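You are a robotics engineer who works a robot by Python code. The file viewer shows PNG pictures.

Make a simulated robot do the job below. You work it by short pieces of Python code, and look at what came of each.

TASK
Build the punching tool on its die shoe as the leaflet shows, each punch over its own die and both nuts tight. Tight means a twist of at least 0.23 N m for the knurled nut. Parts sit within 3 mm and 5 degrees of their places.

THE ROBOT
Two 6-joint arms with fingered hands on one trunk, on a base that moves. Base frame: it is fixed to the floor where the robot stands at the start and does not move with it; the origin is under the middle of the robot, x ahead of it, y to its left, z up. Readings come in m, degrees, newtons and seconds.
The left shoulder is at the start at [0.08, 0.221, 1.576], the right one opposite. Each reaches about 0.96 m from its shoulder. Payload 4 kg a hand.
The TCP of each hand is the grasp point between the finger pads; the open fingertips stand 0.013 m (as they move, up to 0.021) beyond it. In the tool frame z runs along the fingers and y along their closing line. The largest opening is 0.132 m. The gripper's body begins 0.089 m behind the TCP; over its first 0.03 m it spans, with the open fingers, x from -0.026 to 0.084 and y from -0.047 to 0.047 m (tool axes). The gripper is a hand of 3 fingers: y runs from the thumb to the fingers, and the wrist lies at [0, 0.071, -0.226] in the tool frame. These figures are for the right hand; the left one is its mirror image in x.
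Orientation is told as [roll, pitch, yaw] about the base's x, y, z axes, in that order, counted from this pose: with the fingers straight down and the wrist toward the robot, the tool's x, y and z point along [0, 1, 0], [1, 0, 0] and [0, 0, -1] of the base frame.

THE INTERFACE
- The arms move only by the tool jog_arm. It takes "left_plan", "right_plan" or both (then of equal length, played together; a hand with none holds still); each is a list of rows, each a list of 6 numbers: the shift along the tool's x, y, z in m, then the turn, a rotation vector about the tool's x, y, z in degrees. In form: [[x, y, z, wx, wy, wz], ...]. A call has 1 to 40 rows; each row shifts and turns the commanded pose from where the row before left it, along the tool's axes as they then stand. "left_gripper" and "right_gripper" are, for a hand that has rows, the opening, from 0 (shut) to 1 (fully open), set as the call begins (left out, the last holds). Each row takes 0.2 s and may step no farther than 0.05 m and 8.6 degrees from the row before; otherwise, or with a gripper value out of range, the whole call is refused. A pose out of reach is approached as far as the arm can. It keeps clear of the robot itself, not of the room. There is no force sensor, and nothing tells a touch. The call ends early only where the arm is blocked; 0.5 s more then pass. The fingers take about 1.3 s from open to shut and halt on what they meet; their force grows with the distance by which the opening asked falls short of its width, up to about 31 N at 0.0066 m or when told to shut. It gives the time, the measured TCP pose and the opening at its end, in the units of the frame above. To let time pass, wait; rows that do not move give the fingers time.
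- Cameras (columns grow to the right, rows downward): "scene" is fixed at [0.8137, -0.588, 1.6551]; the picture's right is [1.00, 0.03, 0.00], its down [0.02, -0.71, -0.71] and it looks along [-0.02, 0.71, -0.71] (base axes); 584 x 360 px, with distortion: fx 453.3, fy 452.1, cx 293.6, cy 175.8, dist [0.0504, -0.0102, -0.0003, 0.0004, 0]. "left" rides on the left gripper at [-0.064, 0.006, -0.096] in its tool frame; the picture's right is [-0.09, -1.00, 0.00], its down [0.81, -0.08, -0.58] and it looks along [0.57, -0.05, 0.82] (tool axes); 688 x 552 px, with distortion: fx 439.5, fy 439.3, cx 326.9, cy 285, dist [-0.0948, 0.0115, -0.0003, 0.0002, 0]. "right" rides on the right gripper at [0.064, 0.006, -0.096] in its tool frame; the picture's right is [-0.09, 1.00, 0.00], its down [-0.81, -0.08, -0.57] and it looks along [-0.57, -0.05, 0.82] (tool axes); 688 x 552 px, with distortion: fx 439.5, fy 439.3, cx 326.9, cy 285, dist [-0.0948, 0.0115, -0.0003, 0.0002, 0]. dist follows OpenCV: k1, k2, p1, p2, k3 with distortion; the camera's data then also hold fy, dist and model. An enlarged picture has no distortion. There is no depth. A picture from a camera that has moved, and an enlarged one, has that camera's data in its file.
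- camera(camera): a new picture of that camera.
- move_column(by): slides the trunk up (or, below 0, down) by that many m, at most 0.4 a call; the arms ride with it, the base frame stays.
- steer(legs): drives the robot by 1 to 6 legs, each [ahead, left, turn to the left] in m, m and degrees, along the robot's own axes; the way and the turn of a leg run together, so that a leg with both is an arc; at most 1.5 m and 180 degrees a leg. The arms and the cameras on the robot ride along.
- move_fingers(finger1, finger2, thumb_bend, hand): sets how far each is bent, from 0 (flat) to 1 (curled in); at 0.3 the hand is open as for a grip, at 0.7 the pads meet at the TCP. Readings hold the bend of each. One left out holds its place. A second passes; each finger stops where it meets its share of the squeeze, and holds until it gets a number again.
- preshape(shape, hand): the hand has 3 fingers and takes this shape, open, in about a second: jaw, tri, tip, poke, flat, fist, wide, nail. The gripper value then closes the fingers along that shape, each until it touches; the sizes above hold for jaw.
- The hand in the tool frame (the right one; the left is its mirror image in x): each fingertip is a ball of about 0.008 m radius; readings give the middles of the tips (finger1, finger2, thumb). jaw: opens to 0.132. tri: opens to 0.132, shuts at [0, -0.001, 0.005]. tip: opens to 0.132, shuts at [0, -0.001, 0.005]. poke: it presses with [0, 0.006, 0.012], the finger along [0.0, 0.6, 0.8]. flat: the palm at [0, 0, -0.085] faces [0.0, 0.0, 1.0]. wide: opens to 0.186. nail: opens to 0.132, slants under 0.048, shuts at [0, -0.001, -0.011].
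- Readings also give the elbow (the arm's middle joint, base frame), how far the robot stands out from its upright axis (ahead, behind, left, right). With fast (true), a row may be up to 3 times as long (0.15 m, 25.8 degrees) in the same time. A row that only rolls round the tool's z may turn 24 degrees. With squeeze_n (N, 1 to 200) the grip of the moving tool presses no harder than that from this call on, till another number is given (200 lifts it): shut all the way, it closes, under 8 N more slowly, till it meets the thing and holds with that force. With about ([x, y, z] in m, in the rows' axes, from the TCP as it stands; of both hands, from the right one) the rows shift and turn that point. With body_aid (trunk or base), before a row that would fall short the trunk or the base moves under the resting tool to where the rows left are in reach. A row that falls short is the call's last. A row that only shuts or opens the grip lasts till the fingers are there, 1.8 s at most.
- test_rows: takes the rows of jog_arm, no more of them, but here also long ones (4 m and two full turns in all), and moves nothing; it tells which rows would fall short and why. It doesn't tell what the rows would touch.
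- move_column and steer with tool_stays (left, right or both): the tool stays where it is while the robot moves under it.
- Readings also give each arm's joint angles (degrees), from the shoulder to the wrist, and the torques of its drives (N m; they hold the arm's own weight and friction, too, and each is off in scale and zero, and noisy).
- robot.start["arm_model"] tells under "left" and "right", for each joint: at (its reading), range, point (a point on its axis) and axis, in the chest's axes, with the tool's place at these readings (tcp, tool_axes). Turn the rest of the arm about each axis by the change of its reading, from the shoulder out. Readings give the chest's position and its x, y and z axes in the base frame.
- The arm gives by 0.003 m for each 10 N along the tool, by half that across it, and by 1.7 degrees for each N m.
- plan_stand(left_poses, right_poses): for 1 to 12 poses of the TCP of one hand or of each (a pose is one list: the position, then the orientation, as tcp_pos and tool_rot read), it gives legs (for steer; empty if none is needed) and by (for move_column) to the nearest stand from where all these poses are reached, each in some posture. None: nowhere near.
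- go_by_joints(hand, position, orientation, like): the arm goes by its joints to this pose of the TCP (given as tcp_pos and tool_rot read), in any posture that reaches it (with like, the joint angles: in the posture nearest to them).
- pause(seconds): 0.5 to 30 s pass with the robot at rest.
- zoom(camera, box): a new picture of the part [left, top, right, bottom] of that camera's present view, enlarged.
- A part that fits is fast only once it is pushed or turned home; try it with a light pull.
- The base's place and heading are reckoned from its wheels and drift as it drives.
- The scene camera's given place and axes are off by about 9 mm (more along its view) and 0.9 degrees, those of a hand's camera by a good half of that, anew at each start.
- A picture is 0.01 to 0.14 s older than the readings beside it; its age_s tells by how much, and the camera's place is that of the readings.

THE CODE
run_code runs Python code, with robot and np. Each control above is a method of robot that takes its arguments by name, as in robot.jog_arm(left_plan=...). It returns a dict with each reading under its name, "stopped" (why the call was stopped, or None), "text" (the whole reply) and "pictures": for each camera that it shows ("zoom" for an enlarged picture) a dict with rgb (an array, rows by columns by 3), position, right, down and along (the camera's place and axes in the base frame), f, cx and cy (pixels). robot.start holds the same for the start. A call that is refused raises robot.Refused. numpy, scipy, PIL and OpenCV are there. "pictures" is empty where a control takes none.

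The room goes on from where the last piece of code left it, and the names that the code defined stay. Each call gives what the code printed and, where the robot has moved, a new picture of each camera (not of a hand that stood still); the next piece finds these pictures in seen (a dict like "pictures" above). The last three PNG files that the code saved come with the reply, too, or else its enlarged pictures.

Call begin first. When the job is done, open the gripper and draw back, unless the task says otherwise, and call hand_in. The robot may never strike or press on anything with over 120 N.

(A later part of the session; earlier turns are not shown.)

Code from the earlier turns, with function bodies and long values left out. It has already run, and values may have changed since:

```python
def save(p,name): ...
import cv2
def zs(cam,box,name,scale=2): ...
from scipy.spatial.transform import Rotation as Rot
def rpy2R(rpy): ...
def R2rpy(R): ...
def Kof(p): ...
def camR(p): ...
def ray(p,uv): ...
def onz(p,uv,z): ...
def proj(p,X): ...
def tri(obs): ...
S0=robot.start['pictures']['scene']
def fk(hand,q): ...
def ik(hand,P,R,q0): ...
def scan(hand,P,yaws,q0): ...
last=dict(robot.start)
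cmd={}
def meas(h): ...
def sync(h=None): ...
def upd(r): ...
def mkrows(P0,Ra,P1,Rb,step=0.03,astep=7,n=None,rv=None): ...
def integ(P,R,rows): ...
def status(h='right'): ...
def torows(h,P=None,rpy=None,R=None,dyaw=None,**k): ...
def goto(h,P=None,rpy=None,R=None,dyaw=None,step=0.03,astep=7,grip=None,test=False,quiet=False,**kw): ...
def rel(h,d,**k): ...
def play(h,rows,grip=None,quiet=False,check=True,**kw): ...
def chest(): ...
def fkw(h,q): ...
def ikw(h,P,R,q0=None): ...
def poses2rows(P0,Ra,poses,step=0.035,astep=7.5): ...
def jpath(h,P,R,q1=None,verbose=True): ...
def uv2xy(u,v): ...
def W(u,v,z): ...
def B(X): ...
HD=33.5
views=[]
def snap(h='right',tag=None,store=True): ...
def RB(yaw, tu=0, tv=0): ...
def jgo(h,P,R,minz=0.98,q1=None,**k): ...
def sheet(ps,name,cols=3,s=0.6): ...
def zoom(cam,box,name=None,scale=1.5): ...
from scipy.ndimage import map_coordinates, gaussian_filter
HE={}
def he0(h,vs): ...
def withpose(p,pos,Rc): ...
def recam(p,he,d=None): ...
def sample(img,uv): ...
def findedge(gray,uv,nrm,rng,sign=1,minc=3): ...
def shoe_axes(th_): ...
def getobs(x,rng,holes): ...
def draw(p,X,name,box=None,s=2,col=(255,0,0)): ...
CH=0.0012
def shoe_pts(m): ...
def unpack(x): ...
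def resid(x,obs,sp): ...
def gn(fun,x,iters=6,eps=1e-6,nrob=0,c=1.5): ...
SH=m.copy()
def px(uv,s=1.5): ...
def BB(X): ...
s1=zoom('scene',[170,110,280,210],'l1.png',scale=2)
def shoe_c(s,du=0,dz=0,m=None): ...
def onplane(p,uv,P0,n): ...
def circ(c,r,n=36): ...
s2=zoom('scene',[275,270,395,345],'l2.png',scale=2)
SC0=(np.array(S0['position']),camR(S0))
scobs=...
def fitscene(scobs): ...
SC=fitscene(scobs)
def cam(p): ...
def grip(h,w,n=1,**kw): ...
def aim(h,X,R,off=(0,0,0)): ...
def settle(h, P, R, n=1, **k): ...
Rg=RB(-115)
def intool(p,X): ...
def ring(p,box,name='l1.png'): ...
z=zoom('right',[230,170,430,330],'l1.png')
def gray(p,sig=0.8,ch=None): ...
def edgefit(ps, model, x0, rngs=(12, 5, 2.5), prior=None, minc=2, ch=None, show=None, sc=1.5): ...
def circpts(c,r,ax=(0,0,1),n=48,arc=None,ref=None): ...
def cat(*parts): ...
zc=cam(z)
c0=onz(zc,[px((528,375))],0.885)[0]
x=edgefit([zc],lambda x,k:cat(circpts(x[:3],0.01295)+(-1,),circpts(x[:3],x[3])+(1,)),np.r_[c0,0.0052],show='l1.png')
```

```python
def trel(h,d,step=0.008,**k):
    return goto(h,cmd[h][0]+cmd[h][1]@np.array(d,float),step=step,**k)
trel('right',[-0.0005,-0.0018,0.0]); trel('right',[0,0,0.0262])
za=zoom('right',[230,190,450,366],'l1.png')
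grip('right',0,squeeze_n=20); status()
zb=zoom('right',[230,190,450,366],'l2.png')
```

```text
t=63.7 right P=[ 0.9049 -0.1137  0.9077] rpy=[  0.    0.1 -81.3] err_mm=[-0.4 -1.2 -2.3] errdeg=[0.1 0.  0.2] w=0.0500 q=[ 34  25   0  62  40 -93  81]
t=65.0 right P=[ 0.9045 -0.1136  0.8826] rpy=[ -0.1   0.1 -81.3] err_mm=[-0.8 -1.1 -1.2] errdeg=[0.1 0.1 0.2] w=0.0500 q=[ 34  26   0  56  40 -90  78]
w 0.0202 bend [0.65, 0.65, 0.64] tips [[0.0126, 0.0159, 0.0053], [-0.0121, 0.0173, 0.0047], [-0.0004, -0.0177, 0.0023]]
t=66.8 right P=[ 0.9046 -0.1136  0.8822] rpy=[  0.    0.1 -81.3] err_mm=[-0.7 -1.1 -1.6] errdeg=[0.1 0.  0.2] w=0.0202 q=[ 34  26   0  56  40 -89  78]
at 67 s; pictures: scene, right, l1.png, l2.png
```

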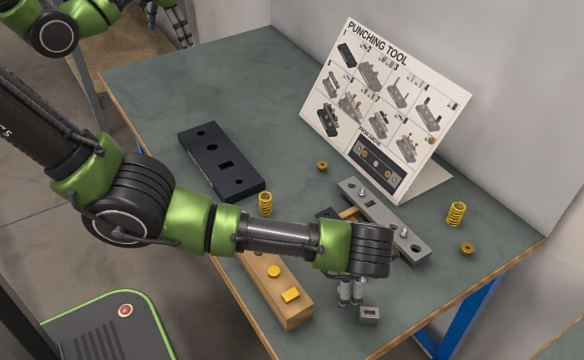

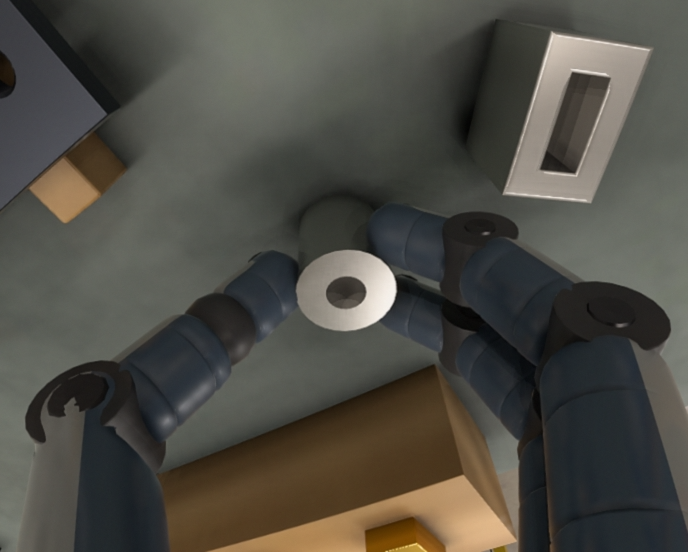

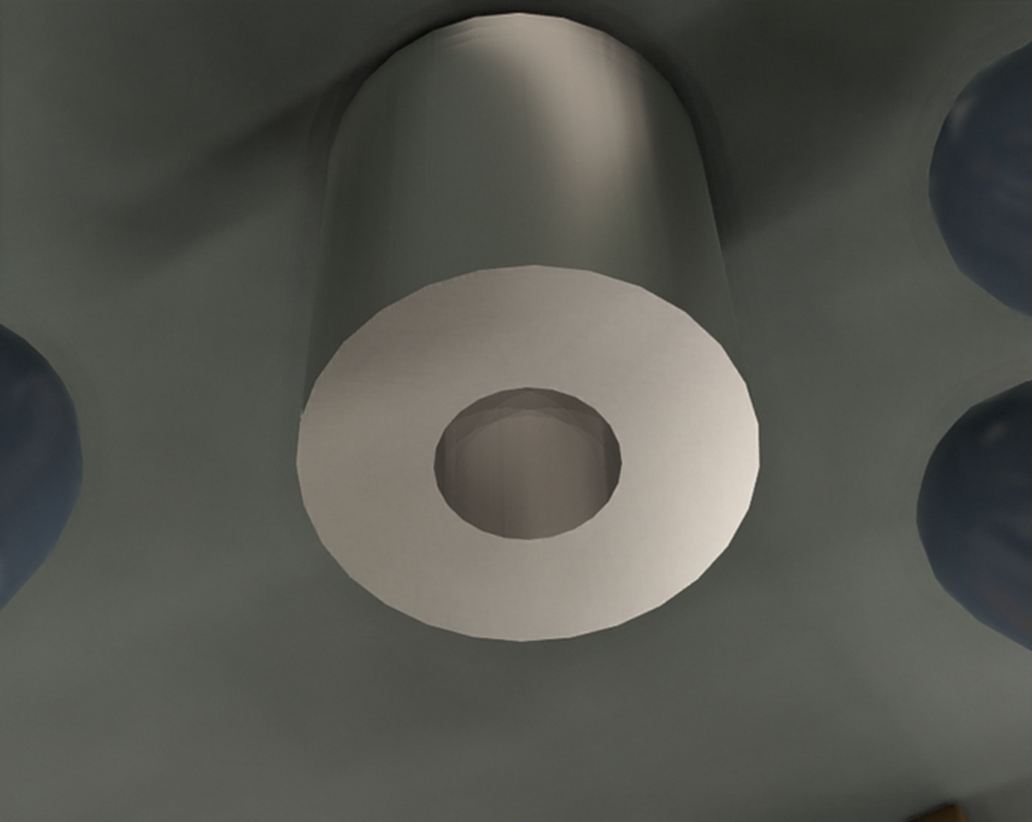

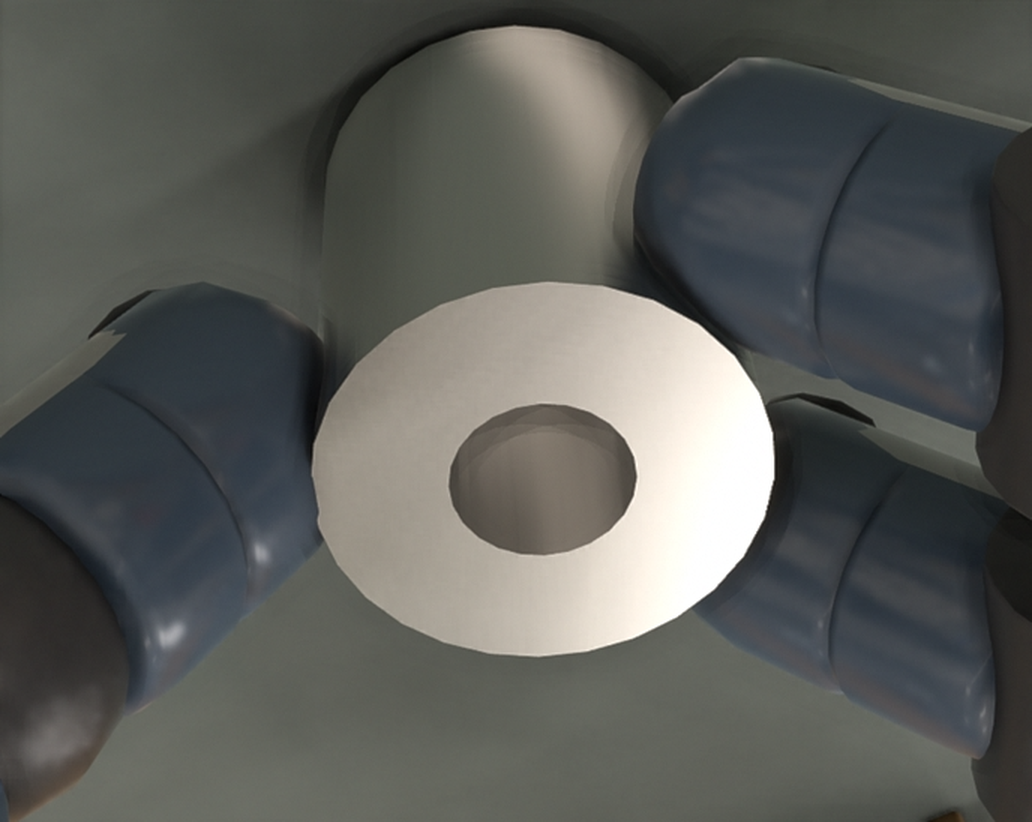

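```python
def tcam(p): return withpose(p,*HE[p['hand']])
def axis(a,b): 
    v=np.array([a,b,1.0]); return v/np.linalg.norm(v)
def silh(c,ax,r,o,s0,s1,side,n=16):
    d=c-o; d=d-ax*(d@ax); D=np.linalg.norm(d); d/=D; t=np.cross(ax,d)
    al=r/D; N=-d*al+side*t*np.sqrt(1-al*al)
    s=np.linspace(s0,s1,n); return c+np.outer(s,ax)+r*N,np.tile(ax,(n,1)),np.tile(N,(n,1))
def rdie_model(x,k):
    c=x[:3];ax=axis(x[3],x[4]);o=HE['right'][0]
    return cat(circpts(c,0.01295,ax)+(-1,),circpts(c,0.00525,ax)+(1,),circpts(c+ax*0.035,0.01295,ax,n=20,arc=(-70,55))+(0,))
x0=np.array([0,0.0014,-0.002,0,0])
xa=edgefit([tcam(za)],rdie_model,x0,rngs=(20,8,3),show='l1.png'); print(xa[:3]*1000,np.degrees(xa[3:]))
xb=edgefit([tcam(zb)],rdie_model,xa,rngs=(20,8,3)); print(xb[:3]*1000,np.degrees(xb[3:]))
rel('right',[0,0,0.06],step=0.01)
zc_=zoom('right',[230,190,450,366])
xc=edgefit([tcam(zc_)],rdie_model,xb,rngs=(20,8,3),show='l2.png'); print(xc[:3]*1000,np.degrees(xc[3:])); print(last['right_fingertips'])
```

```text
fit n=116 med=0.49px inl=0.96
[-0.044   2.2294 -1.3343] [-1.4357 -0.2151]
  fit n=116 med=0.47px inl=0.91
[-0.7882  3.0106 -1.9468] [-1.2504 -1.824 ]
t=68.5 right P=[ 0.905  -0.1141  0.9431] rpy=[  0.    0.1 -81.4] err_mm=[-0.3 -1.6 -0.7] errdeg=[0.1 0.  0.1] w=0.0193 q=[ 34  24   0  69  40 -98  85]
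  fit n=114 med=0.53px inl=0.92
[-0.9571  3.6107 -2.1769] [-1.0082 -2.4747]
[[0.0126, 0.0159, 0.0053], [-0.0121, 0.0173, 0.0047], [-0.0002, -0.0163, 0.0023]]
at 68 s; pictures: scene, right, l1.png, l2.png
```

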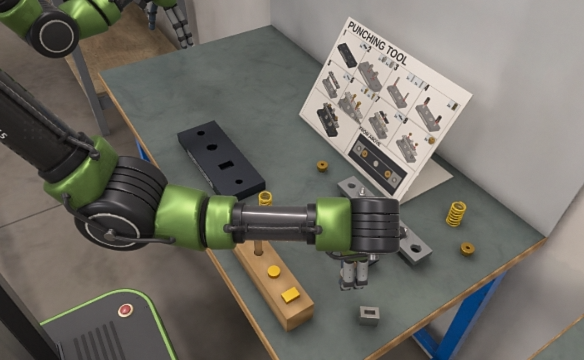

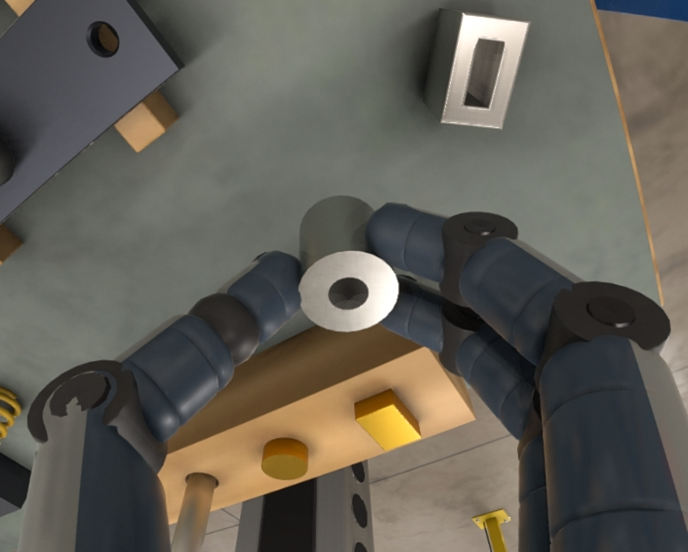

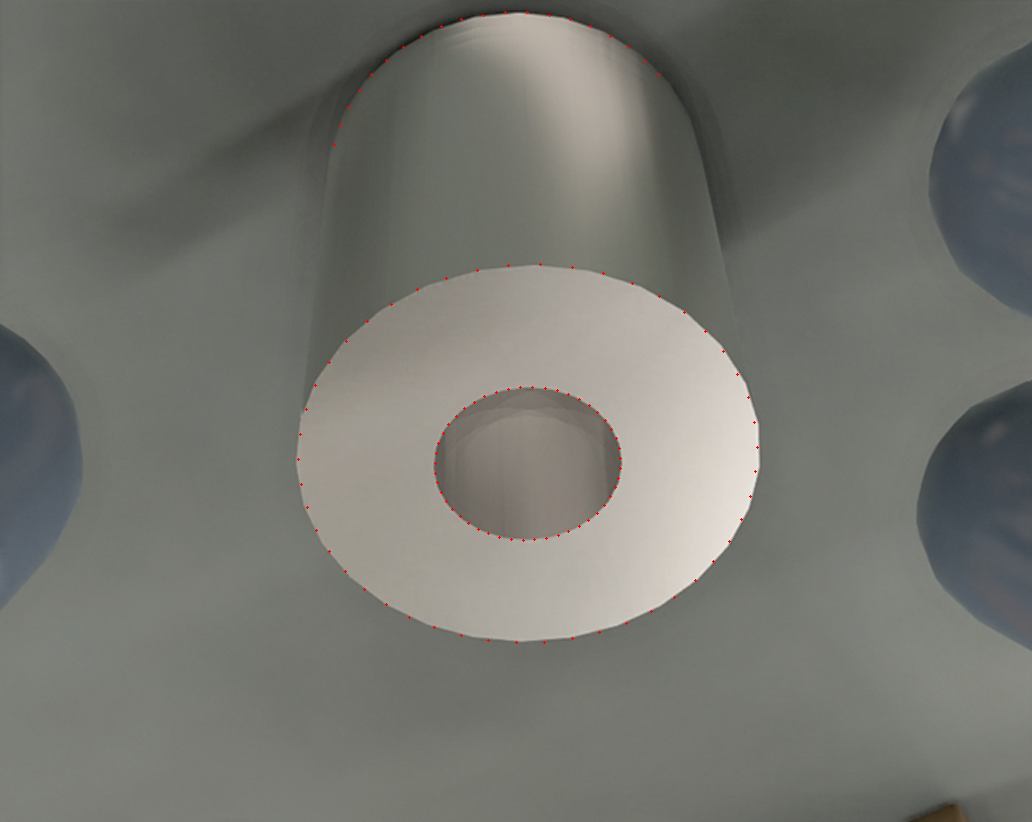

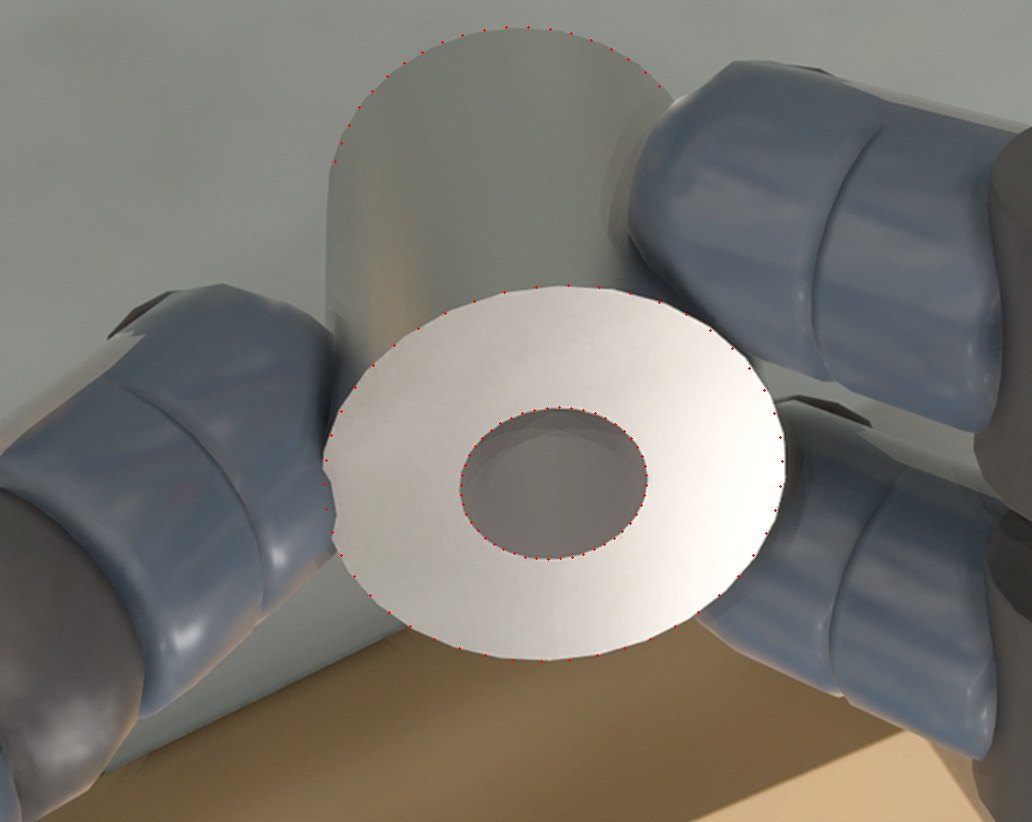

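```python
def Ralign(a,b):
    a=np.array(a,float)/np.linalg.norm(a);b=np.array(b,float)/np.linalg.norm(b);v=np.cross(a,b);s=np.linalg.norm(v)
    return np.eye(3) if s<1e-9 else Rot.from_rotvec(v/s*np.arctan2(s,a@b)).as_matrix()
def placepose(X,yaw,ref,ax):
    R=RB(yaw); R=Ralign(R@ax,[0,0,-1])@R
    return np.array(X)-R@ref,R
cmask=np.zeros((552,688),np.uint8)
cv2.fillPoly(cmask,[np.array([(0,360),(120,345),(245,243),(310,243),(310,335),(180,440),(165,552),(0,552)]),np.array([(355,195),(525,200),(688,280),(688,552),(510,552),(510,450),(380,340)])],1)
def tofull(p,uv,h='right'):
    # pixel of (zoomed) picture -> pixel of full picture
    if 'dist' in p and np.any(p['dist']): return uv
    n=np.c_[(uv[:,0]-p['cx'])/p['f'],(uv[:,1]-p['cy'])/p['f'],np.ones(len(uv))]
    K,D=Kof(views[0]); return cv2.projectPoints(n,np.zeros(3),np.zeros(3),K,D)[0].reshape(-1,2)
def localize(ps,mod,mask=None,rngs=(6,3,2),show=None,sig=(0.002,0.15),minc=3,ch=(0,1,0),d0=None):
    # ps: pictures taken at one rest pose; mod(campos)->X,T,N,sign ; returns corrected tcp pose
    d=np.zeros(6) if d0 is None else d0.copy(); h=HE[ps[0]['hand']]; gs=[gray(p,0.7,ch) for p in ps]
    X,T,N,sg=mod(cam(ps[0])['position']); sg=np.broadcast_to(sg,len(X))
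    for rng in rngs:
        obs=[]
        for p,g in zip(ps,gs):
            c=recam(p,h,d); uv=proj(c,X); tt=proj(c,X+T*1e-4)-uv; tt/=np.linalg.norm(tt,axis=1,keepdims=True)
            n=np.c_[tt[:,1],-tt[:,0]]; n*=np.sign(((proj(c,X+N*1e-4)-uv)*n).sum(1))[:,None]
            view=X-c['position']; view/=np.linalg.norm(view,axis=1,keepdims=True)
            H_,W_=g.shape; ins=(uv[:,0]>5)&(uv[:,0]<W_-6)&(uv[:,1]>5)&(uv[:,1]<H_-6)&(view@c['along']>0.6)
            if mask is not None and ins.any():
                fu=tofull(p,uv[ins]); ins[ins]&=mask[np.clip(fu[:,1],0,551).astype(int),np.clip(fu[:,0],0,687).astype(int)]==0
            k=p['f']/439.5; e=uv.copy(); ok=np.zeros(len(X),bool)
            for s_ in (-1,0,1):
                i=(sg==s_)&ins
                if i.any(): e[i],ok[i]=findedge(g,uv[i],n[i],rng*k**0.8,s_,minc)
            obs.append((np.where(ok)[0],e[ok],n[ok],0.35*k**0.6))
        nn=sum(len(o[0]) for o in obs)
        def f(d):
            return np.concatenate([((proj(recam(p,h,d),X[i])-e)*n).sum(1)/s for p,(i,e,n,s) in zip(ps,obs) if len(i)]+[d[:3]/sig[0],d[3:]/np.radians(sig[1])])
        d,r,C=gn(f,d,iters=12,nrob=nn,c=max(1,rng/2))
    print(f'  loc n={nn} med={np.median(np.abs(r[:nn])):.2f} inl={np.mean(np.abs(r[:nn])<2):.2f} d_mm={np.round(d[:3]*1000,2)} deg={np.round(np.degrees(d[3:]),2)} sd={np.round(np.sqrt(np.diag(C))[:3]*1000,2)}')
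    if show:
        for j,(p,o) in enumerate(zip(ps,obs)):
            if j<len(show) and show[j]: draw(recam(p,h,d),X[o[0]],show[j],s=1.5)
    P,R=ps[0]['tcp']; return P+d[:3],Rot.from_rotvec(d[3:]).as_matrix()@R,d
SHOE_HOLES={'small':True,'round':True,'big':True,'rect':True}
def shoe_mod(o):
    X,N,kind=shoe_pts(SH); view=X-o; view/=np.linalg.norm(view,axis=1,keepdims=True); fac=(view*N).sum(1)
    use=np.where(kind==0,fac>0.02,fac>0.15)
    idx=np.where(kind==1)[0]
    for j,k in enumerate(['small','round','big']):
        if not SHOE_HOLES[k]: use[idx[24*j:24*j+24]]=False
    if not SHOE_HOLES['rect']: use[kind==2]=False
    return X[use],np.cross([0,0,1],N[use]),N[use],1
ax=axis(xc[3]-xa[3],xc[4]-xa[4]); ref=xc[:3]+ax*0.034; print(ref,ax)
goto('right',W(0.69,-0.59,1.0),R=RB(-115))
P,R=placepose(shoe_c(0.04,0,0.085),-110,ref,ax)
goto('right',W(0.68,-0.25,1.0),R=RB(-110))
goto('right',P,R=R)
P,R=placepose(shoe_c(0.04,0,0.02),-110,ref,ax)
goto('right',P,R=R,step=0.015)
p=snap(); z=zoom('right',[230,150,450,326+40])
mk=cmask.copy(); cv2.rectangle(mk,(293,190),(405,340),1,-1)
Pt,Rt,d=localize([p,z],shoe_mod,mk,show=['l1.png','l2.png'])
xd=edgefit([tcam(z)],rdie_model,xc,rngs=(8,3)); print(xd[:3]*1000,np.degrees(xd[3:]))
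```

```text
[-0.0007  0.0023  0.0318] [ 0.0075 -0.0394  0.9992]
t=69.4 right P=[ 0.9016 -0.1108  1.0016] rpy=[  0.1   0.1 -81.3] err_mm=[0.6 0.4 1.6] errdeg=[ 0.1 -0.1  0.2] w=0.0193 q=[  34   24    0   80   41 -106   92]
t=72.8 right P=[0.7053 0.1672 0.999 ] rpy=[  0.   -0.3 -76.8] err_mm=[ 0.3  0.4 -1. ] errdeg=[-0.3 -0.1 -0.3] w=0.0190 q=[ -6  10   0  99  35 -89 122]
t=75.0 right P=[0.5831 0.2961 0.9956] rpy=[ -0.3  -2.2 -76.5] err_mm=[ 4.2  1.4 -0.7] errdeg=[ 0.1 -0.1 -0. ] w=0.0190 q=[-29  14   0  93  24 -78 140]
t=76.6 right P=[0.5806 0.294  0.929 ] rpy=[ -0.3  -2.2 -76.5] err_mm=[ 1.7 -0.7 -2.3] errdeg=[ 0.1 -0.1 -0. ] w=0.0190 q=[-29  12   0  84  26 -68 136]
  loc n=29 med=0.23 inl=0.97 d_mm=[-1.79 -0.36  0.66] deg=[-0.13 -0.03 -0.11] sd=[0.15 0.18 0.06]
  fit n=113 med=0.44px inl=0.96
[-0.9515  3.2434 -2.1409] [-0.9245 -2.3164]
at 77 s; pictures: scene, right, l1.png, l2.png
```

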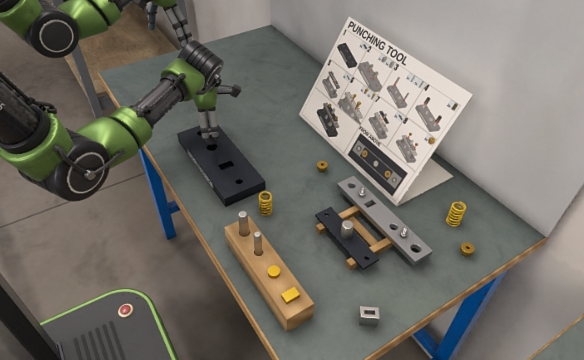

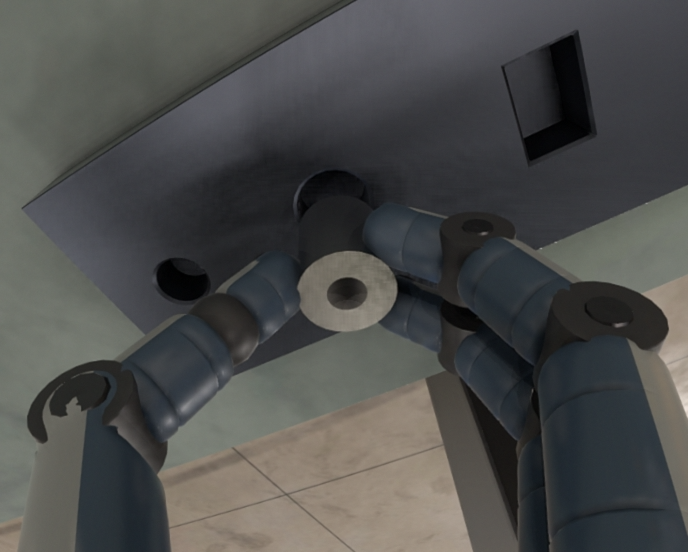

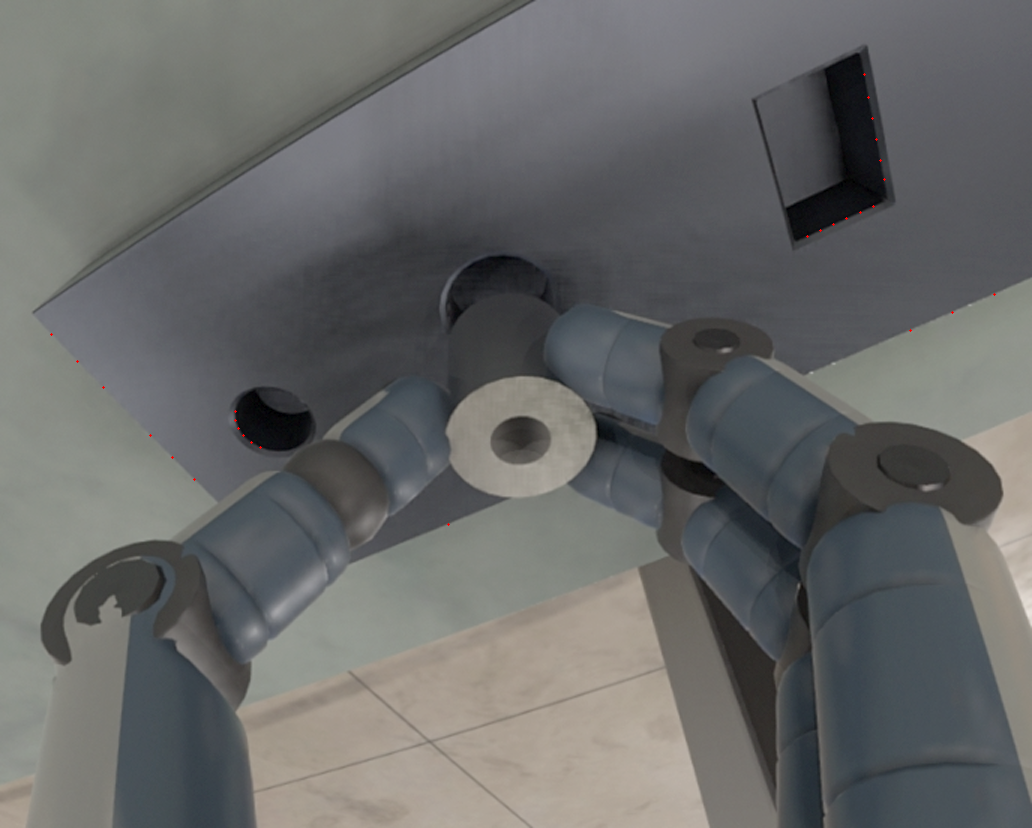

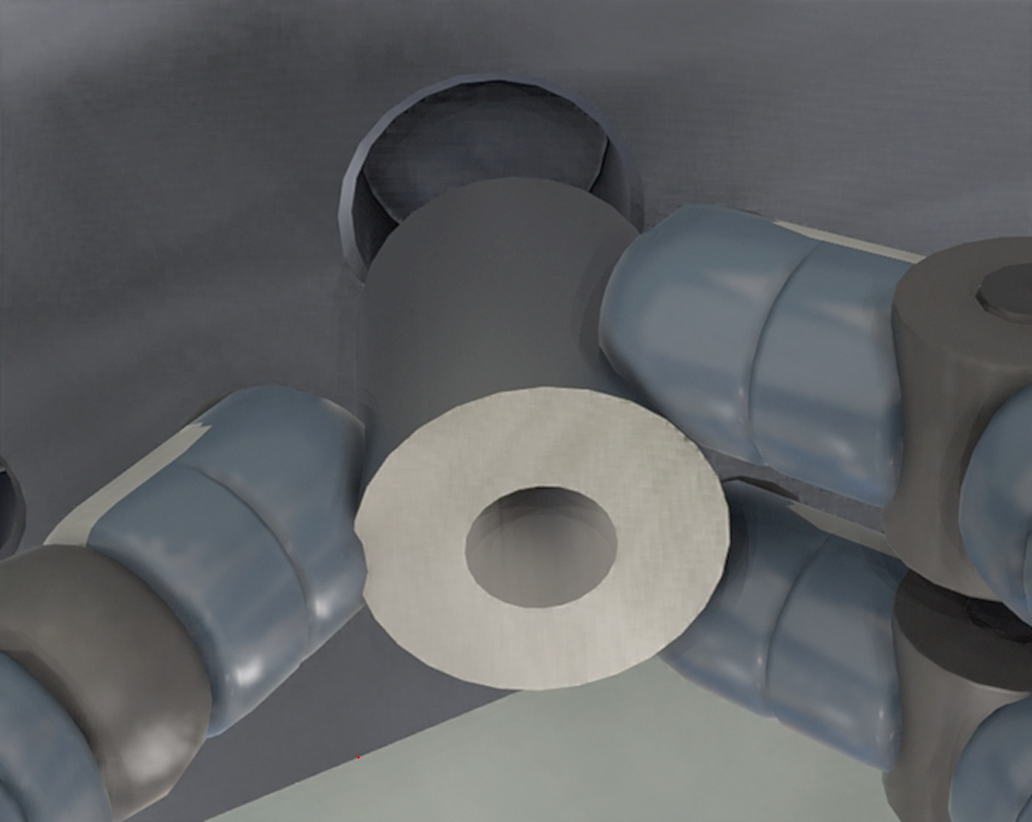

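```python
def linepts(a,b,N,n):
    a=np.array(a,float);b=np.array(b,float);t=np.linspace(0.04,0.96,n); T=(b-a)/np.linalg.norm(b-a)
    return a+np.outer(t,b-a),np.tile(T,(n,1)),np.tile(np.array(N,float),(n,1))
def facing(pp,o,lo=-2,hi=2):
    X,T,N=pp[:3]; v=X-o; v/=np.linalg.norm(v,axis=1,keepdims=True); f=(v*N).sum(1); i=(f>lo)&(f<hi); return X[i],T[i],N[i]
def rectpts(c,e1,e2,a,b,n1=10,n2=10):
    # a along e1, b along e2
    parts=[]
    for sg in (1,-1):
        parts.append(linepts(c+sg*e1*a/2-e2*b/2,c+sg*e1*a/2+e2*b/2,sg*e1,n2))
        parts.append(linepts(c+sg*e2*b/2-e1*a/2,c+sg*e2*b/2+e1*a/2,sg*e2,n1))
    return tuple(np.concatenate([p[i] for p in parts]) for i in range(3))
def shoe_mod(o):
    eu,ev=shoe_axes(SH[3]); parts=[facing(rectpts(shoe_c(0),eu,ev,0.1098,0.280,30,70),o,0.02)+(1,)]
    for k,s,r in (('small',-.108,.0084),('round',.04,.0134),('big',.108,.0104)):
        if SHOE_HOLES[k]:
            parts.append(facing(circpts(shoe_c(s,0,-CH),r),o,0.15)+(1,))
            parts.append(facing(circpts(shoe_c(s,0,0),r+CH),o,-0.1,0.3)+(0,))
    if SHOE_HOLES['rect']:
        parts.append(facing(rectpts(shoe_c(-.04,0,-CH),eu,ev,.035,.023,14,10),o,0.15)+(1,))
    return cat(*parts)
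def wait(s=0.5): upd(robot.pause(seconds=s))
def correct(h,Pt,Rt,P,R,rot=True,**k):
    # true pose (Pt,Rt) -> wanted (P,R), applied on the command
    Pc,Rc=cmd[h]; dR=R@Rt.T if rot else np.eye(3)
    print('  correction mm',np.round(B(P-Pt)*1000,2),'deg',np.round(np.degrees(Rot.from_matrix(R@Rt.T).as_rotvec()),2))
    return goto(h,Pc+(P-Pt),R=dR@Rc,**k)
wait(); p=snap(); z=zoom('right',[230,150,450,366])
Pt,Rt,d=localize([p,z],shoe_mod,mk,show=['l1.png'])
ax=axis(xd[3]-xa[3],xd[4]-xa[4]); ref=xd[:3]+ax*0.034
print('die bottom rel pocket',B(Pt+Rt@ref-shoe_c(.04))*1000)
P,R=placepose(shoe_c(0.04,0,0.004),-110,ref,ax)
correct('right',Pt,Rt,P,R,step=0.005); wait()
p=snap(); z=zoom('right',[250,160,430,304+40])
Pt,Rt,d=localize([p,z],shoe_mod,mk)
print('die bottom rel pocket',B(Pt+Rt@ref-shoe_c(.04))*1000)
draw(recam(z,HE['right'],d),np.r_[circpts(shoe_c(.04),.0146)[0],circpts(Pt+Rt@ref,0.013)[0]],'l2.png',s=1.5)
```

```text
loc n=70 med=0.43 inl=1.00 d_mm=[-1.87  1.12 -0.49] deg=[-0.09 -0.09 -0.08] sd=[0.13 0.13 0.05]
die bottom rel pocket [ 0.0263 -0.529  18.2608]
  correction mm [  0.08   0.37 -14.25] deg [0.13 0.32 0.08]
t=78.0 right P=[0.5802 0.2939 0.9158] rpy=[ -0.8  -2.3 -76.5] err_mm=[ 1.4 -1.2 -1.2] errdeg=[-0.3  0.  -0.1] w=0.0189 q=[-29  13   0  82  27 -66 135]
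  loc n=85 med=0.41 inl=0.99 d_mm=[-1.22 -0.42 -0.14] deg=[-0.03 -0.01  0.03] sd=[0.08 0.05 0.03]
die bottom rel pocket [-0.6391 -0.7229  4.522 ]
at 79 s; pictures: scene, right, l1.png, l2.png
```

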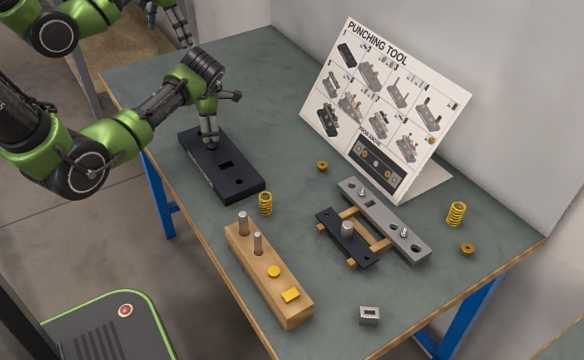

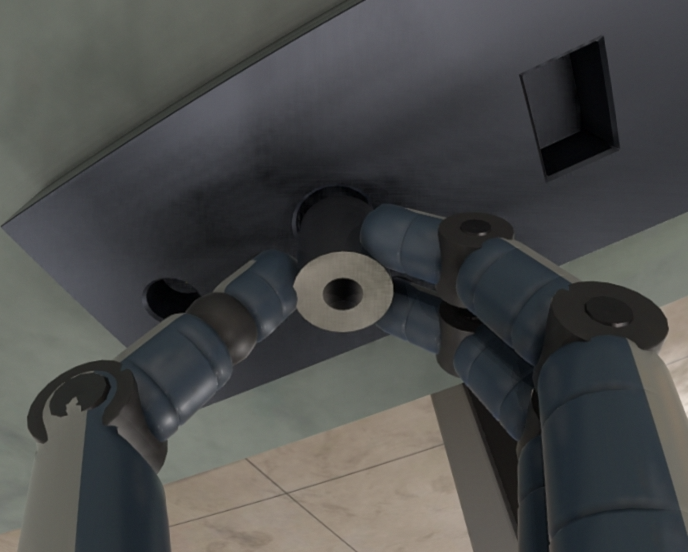

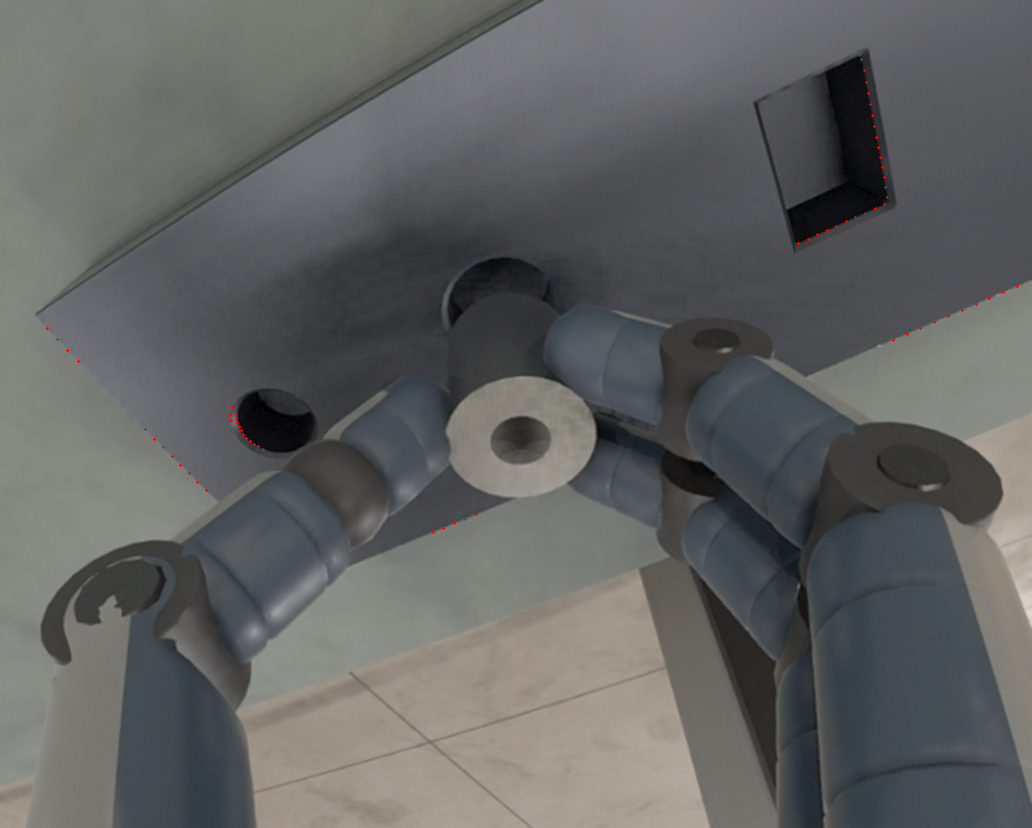

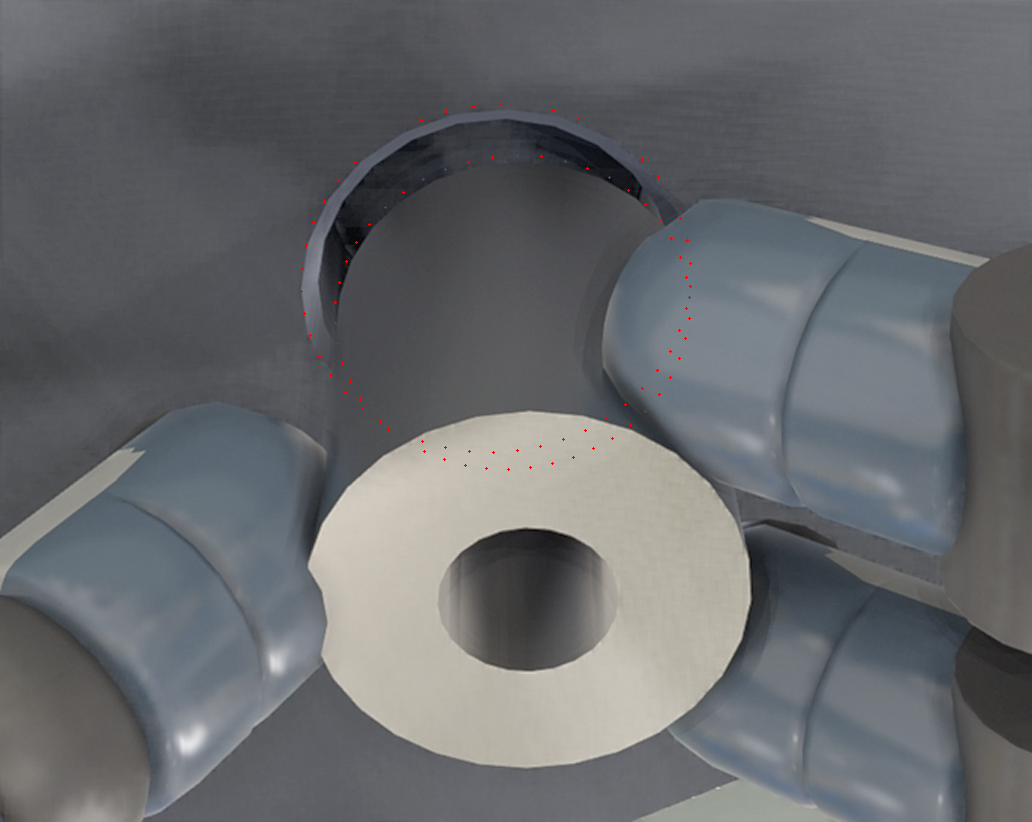

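```python
xd=edgefit([tcam(z)],rdie_model,xd,rngs=(14,8,3)); print(xd[:3]*1000,np.degrees(xd[3:]),last['right_fingertips'])
ax=axis(xd[3]-xa[3],xd[4]-xa[4]); ref=xd[:3]+ax*0.034
# pocket directly from its chamfer edge in this zoom
def pk(x,k): return circpts(np.r_[x[:2],SH[2]],0.0145,n=40,arc=(HD-110+90-95,HD-110+90+50))+(0,)
zz=recam(z,HE['right'],d)
xp=edgefit([zz],pk,shoe_c(.04)[:2],rngs=(6,3),show='l1.png'); print(B(np.r_[xp,SH[2]]-shoe_c(.04))*1000)
print('die bottom rel pocket',B(Pt+Rt@ref-np.r_[xp,SH[2]])*1000, 'axis',np.degrees(Rt@ax))
```

```text
fit n=105 med=0.48px inl=0.93
[-0.9224  2.1529 -2.2445] [-0.8596  0.0788] [[0.0122, 0.0154, 0.0038], [-0.0123, 0.0162, 0.0043], [-0.0002, -0.0166, 0.0036]]
  fit n=31 med=0.32px inl=0.94
[-0.2957  0.16    0.    ]
die bottom rel pocket [-0.3901 -1.2134  4.6159] axis [  0.3971  -2.5989 -57.2354]
at 79 s; pictures: l1.png
```

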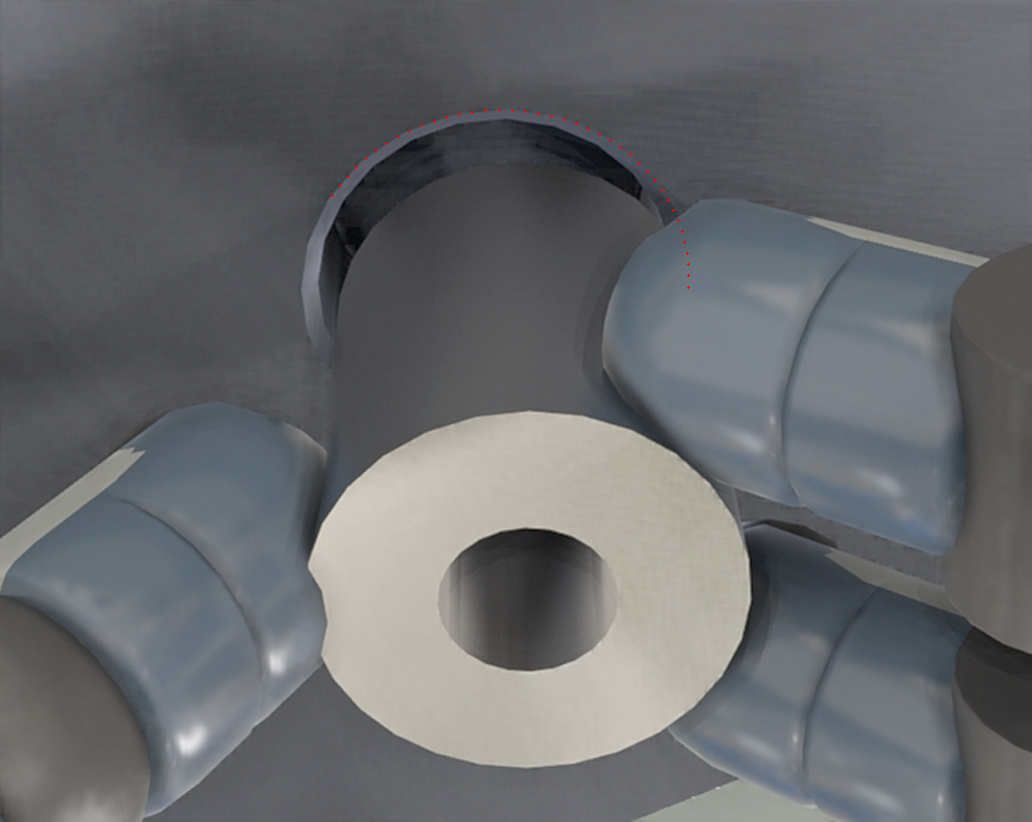

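```python
P,R=placepose(np.r_[xp,SH[2]+0.003],-110,ref,ax)
correct('right',Pt,Rt,P,R,step=0.003,astep=1); wait()
p=snap(); z=zoom('right',[250,160,430,344])
Pt,Rt,d=localize([p,z],shoe_mod,mk)
xd=edgefit([tcam(z)],rdie_model,xd,rngs=(14,8,3)); print(xd[:3]*1000,np.degrees(xd[3:]),last['right_fingertips'])
ax=axis(xd[3]-xa[3],xd[4]-xa[4]); ref=xd[:3]+ax*0.034
def pk(x,k): return circpts(np.r_[x[:2],SH[2]],0.0145,n=40,arc=(HD-110+90-50,HD-110+90+95))+(0,)
xp=edgefit([recam(z,HE['right'],d)],pk,shoe_c(.04)[:2],rngs=(6,3),show='l1.png'); print(B(np.r_[xp,SH[2]]-shoe_c(.04))*1000)
print('die bottom rel pocket',B(Pt+Rt@ref-np.r_[xp,SH[2]])*1000, 'axis',np.degrees(Rt@ax))
```

```text
correction mm [-0.22 -0.11 -1.48] deg [ 2.6   0.4  -0.02]
t=79.5 right P=[0.5789 0.2945 0.9138] rpy=[ -0.4   0.4 -76.5] err_mm=[ 0.2 -0.4 -1.8] errdeg=[-0.1 -0.1 -0.1] w=0.0193 q=[-28  11   0  82  29 -64 133]
  loc n=75 med=0.63 inl=0.91 d_mm=[-1.41 -0.16 -1.39] deg=[-0.24  0.15  0.03] sd=[0.11 0.14 0.05]
  fit n=108 med=0.40px inl=0.94
[-0.7693  2.2289 -2.4385] [-0.5079  0.2867] [[0.0122, 0.0154, 0.0038], [-0.0123, 0.0162, 0.0043], [-0.0002, -0.0166, 0.0036]]
  fit n=11 med=0.95px inl=0.91
[-0.4698  0.4945  0.    ]
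die bottom rel pocket [-0.3464  0.9896  1.2185] axis [  0.3888  -0.2107 -57.2941]
at 80 s; pictures: scene, l1.png
```

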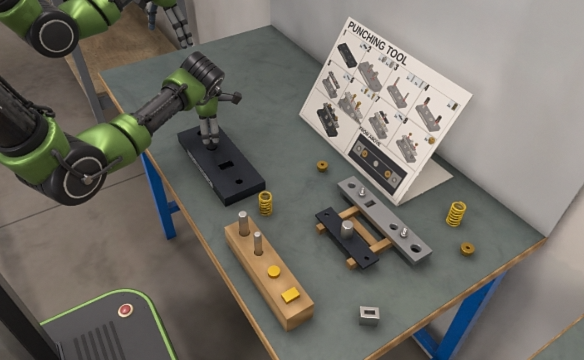

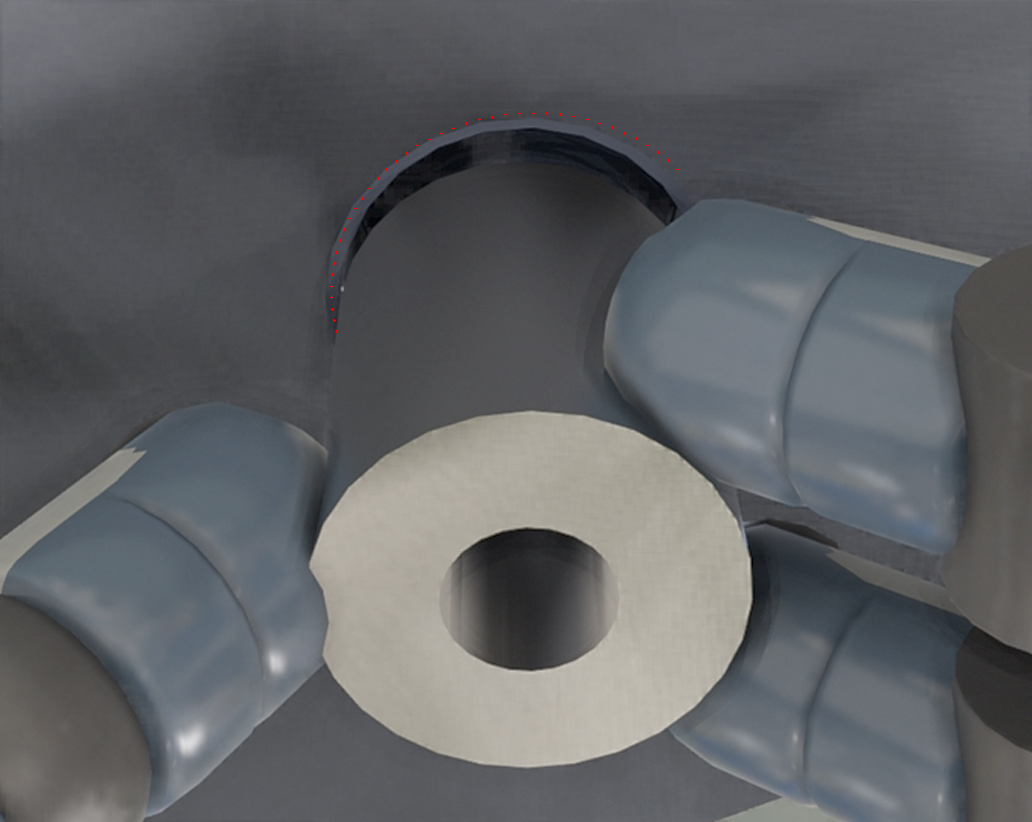

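```python
def brel(h,du,dv,dz,**k): return rel(h,W(du,dv,dz),**k)
def tq(h='right'): return np.array(last[h+'_joint torques'])
print(tq())
brel('right',0.0004,-0.0005,0); brel('right',0,0,-0.008,step=0.002); wait(); status(); print(tq())
z=zoom('right',[250,160,430,344],'l1.png')
xe=edgefit([tcam(z)],lambda x,k:cat(circpts(x[:3],0.01295,axis(x[3],x[4]))+(-1,),circpts(x[:3],0.00525,axis(x[3],x[4]))+(1,)),xd,rngs=(14,8,3)); print(xe[:3]*1000,np.degrees(xe[3:]))
```

```text
[-0.64 14.27 -0.36  7.95  0.35  0.17  0.1 ]
t=80.3 right P=[0.5786 0.2945 0.9138] rpy=[ -0.4   0.4 -76.5] err_mm=[-0.7 -0.2 -1.8] errdeg=[-0.1 -0.1 -0.1] w=0.0193 q=[-28  11   0  82  29 -64 133]
t=81.4 right P=[0.5806 0.293  0.9078] rpy=[ -0.4   0.4 -76.5] err_mm=[ 1.3 -1.7  0.2] errdeg=[-0.1 -0.1 -0.1] w=0.0193 q=[-28  11   0  81  29 -64 132]
t=81.9 right P=[0.5808 0.2932 0.9077] rpy=[ -0.4   0.4 -76.5] err_mm=[ 1.5 -1.5  0.1] errdeg=[-0.1 -0.1 -0.1] w=0.0193 q=[-28  11   0  81  29 -63 132]
[-0.24 15.22 -0.99  8.2   0.26  0.31 -0.02]
  fit n=93 med=0.22px inl=0.97
[-0.2212  2.245  -3.1353] [-0.3954  0.3329]
at 82 s; pictures: scene, right, l1.png
```

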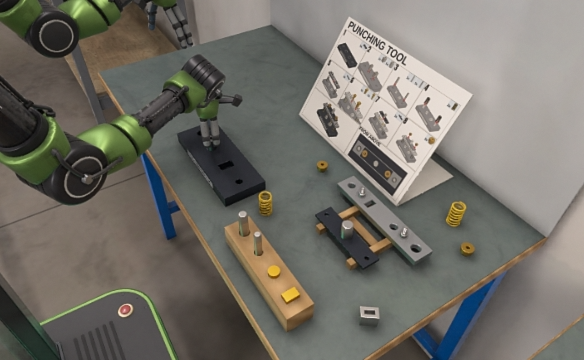

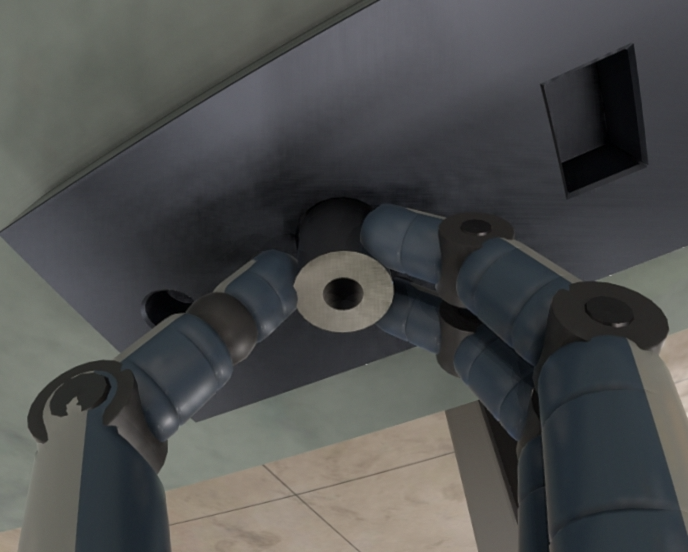

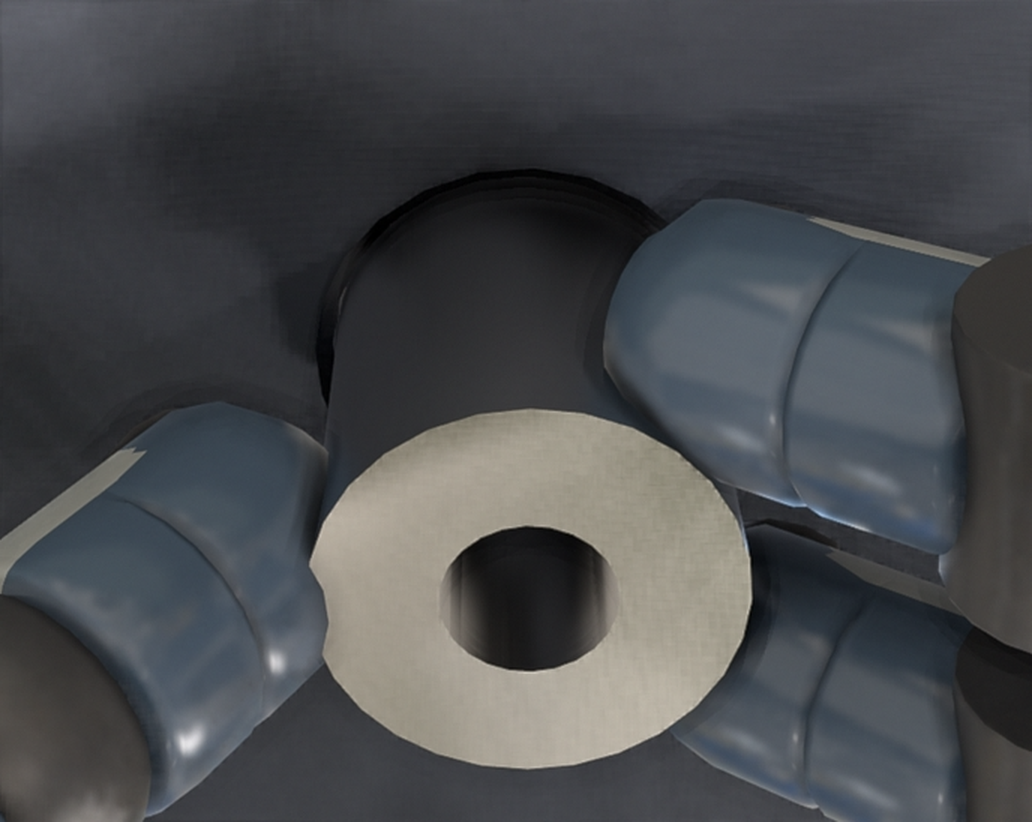

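```python
brel('right',0,0,-0.011,step=0.002); wait(); status(); print(tq())
z=zoom('right',[250,160,430,344])
def topm(x,k): return cat(circpts(x[:3],0.01295,axis(x[3],x[4]))+(-1,),circpts(x[:3],0.00525,axis(x[3],x[4]))+(1,))
xe=edgefit([tcam(z)],topm,xe,rngs=(14,8,3)); print(xe[:3]*1000,np.degrees(xe[3:]))
grip('right',0.045)
brel('right',0,0,0.035,step=0.01); wait()
SHOE_HOLES['round']=False
p=snap(); z=zoom('right',[250,160,430,344])
omask=np.zeros((552,688),np.uint8)
cv2.fillPoly(omask,[np.array([(0,360),(110,330),(195,245),(265,245),(265,320),(150,450),(165,552),(0,552)]),np.array([(405,190),(590,200),(688,280),(688,552),(510,552),(510,450),(405,330)])],1)
Pt,Rt,d=localize([p],shoe_mod,omask)
xx=edgefit([recam(z,HE['right'],d)],lambda x,k:cat(circpts(x[:3],0.01295)+(-1,),circpts(x[:3],0.00525)+(1,)),shoe_c(.04,0,.015),rngs=(20,8,3),show='l1.png'); print(B(xx-shoe_c(.04))*1000)
```

```text
t=83.3 right P=[0.5803 0.2944 0.8957] rpy=[ -0.4   0.4 -76.5] err_mm=[ 1.  -0.3 -0.9] errdeg=[-0.1 -0.1 -0.1] w=0.0193 q=[-28  12   0  79  30 -62 131]
t=83.8 right P=[0.5799 0.2943 0.8955] rpy=[ -0.4   0.4 -76.5] err_mm=[ 0.6 -0.4 -1.1] errdeg=[-0.1 -0.1 -0.1] w=0.0193 q=[-28  11   0  79  30 -62 131]
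[-0.81 14.23 -0.91  8.05  0.3   0.22  0.05]
  fit n=91 med=0.18px inl=0.99
[-0.2786  2.2201 -3.1096] [0.316  0.3924]
w 0.0447 bend [0.57, 0.56, 0.56] tips [[0.0114, 0.0303, 0.0045], [-0.0119, 0.0308, 0.0044], [0.0007, -0.0313, 0.0036]]
t=86.4 right P=[0.5792 0.2941 0.9306] rpy=[ -0.4   0.5 -76.5] err_mm=[-0.1 -0.6 -1. ] errdeg=[-0.  -0.1 -0.1] w=0.0448 q=[-28  11   0  85  28 -67 134]
  loc n=76 med=0.41 inl=1.00 d_mm=[-1.03 -0.2  -0.61] deg=[-0.15 -0.   -0.02] sd=[0.12 0.15 0.05]
  fit n=96 med=0.20px inl=1.00
[ 0.2788  0.3686 14.6971]
at 87 s; pictures: scene, right, l1.png
```

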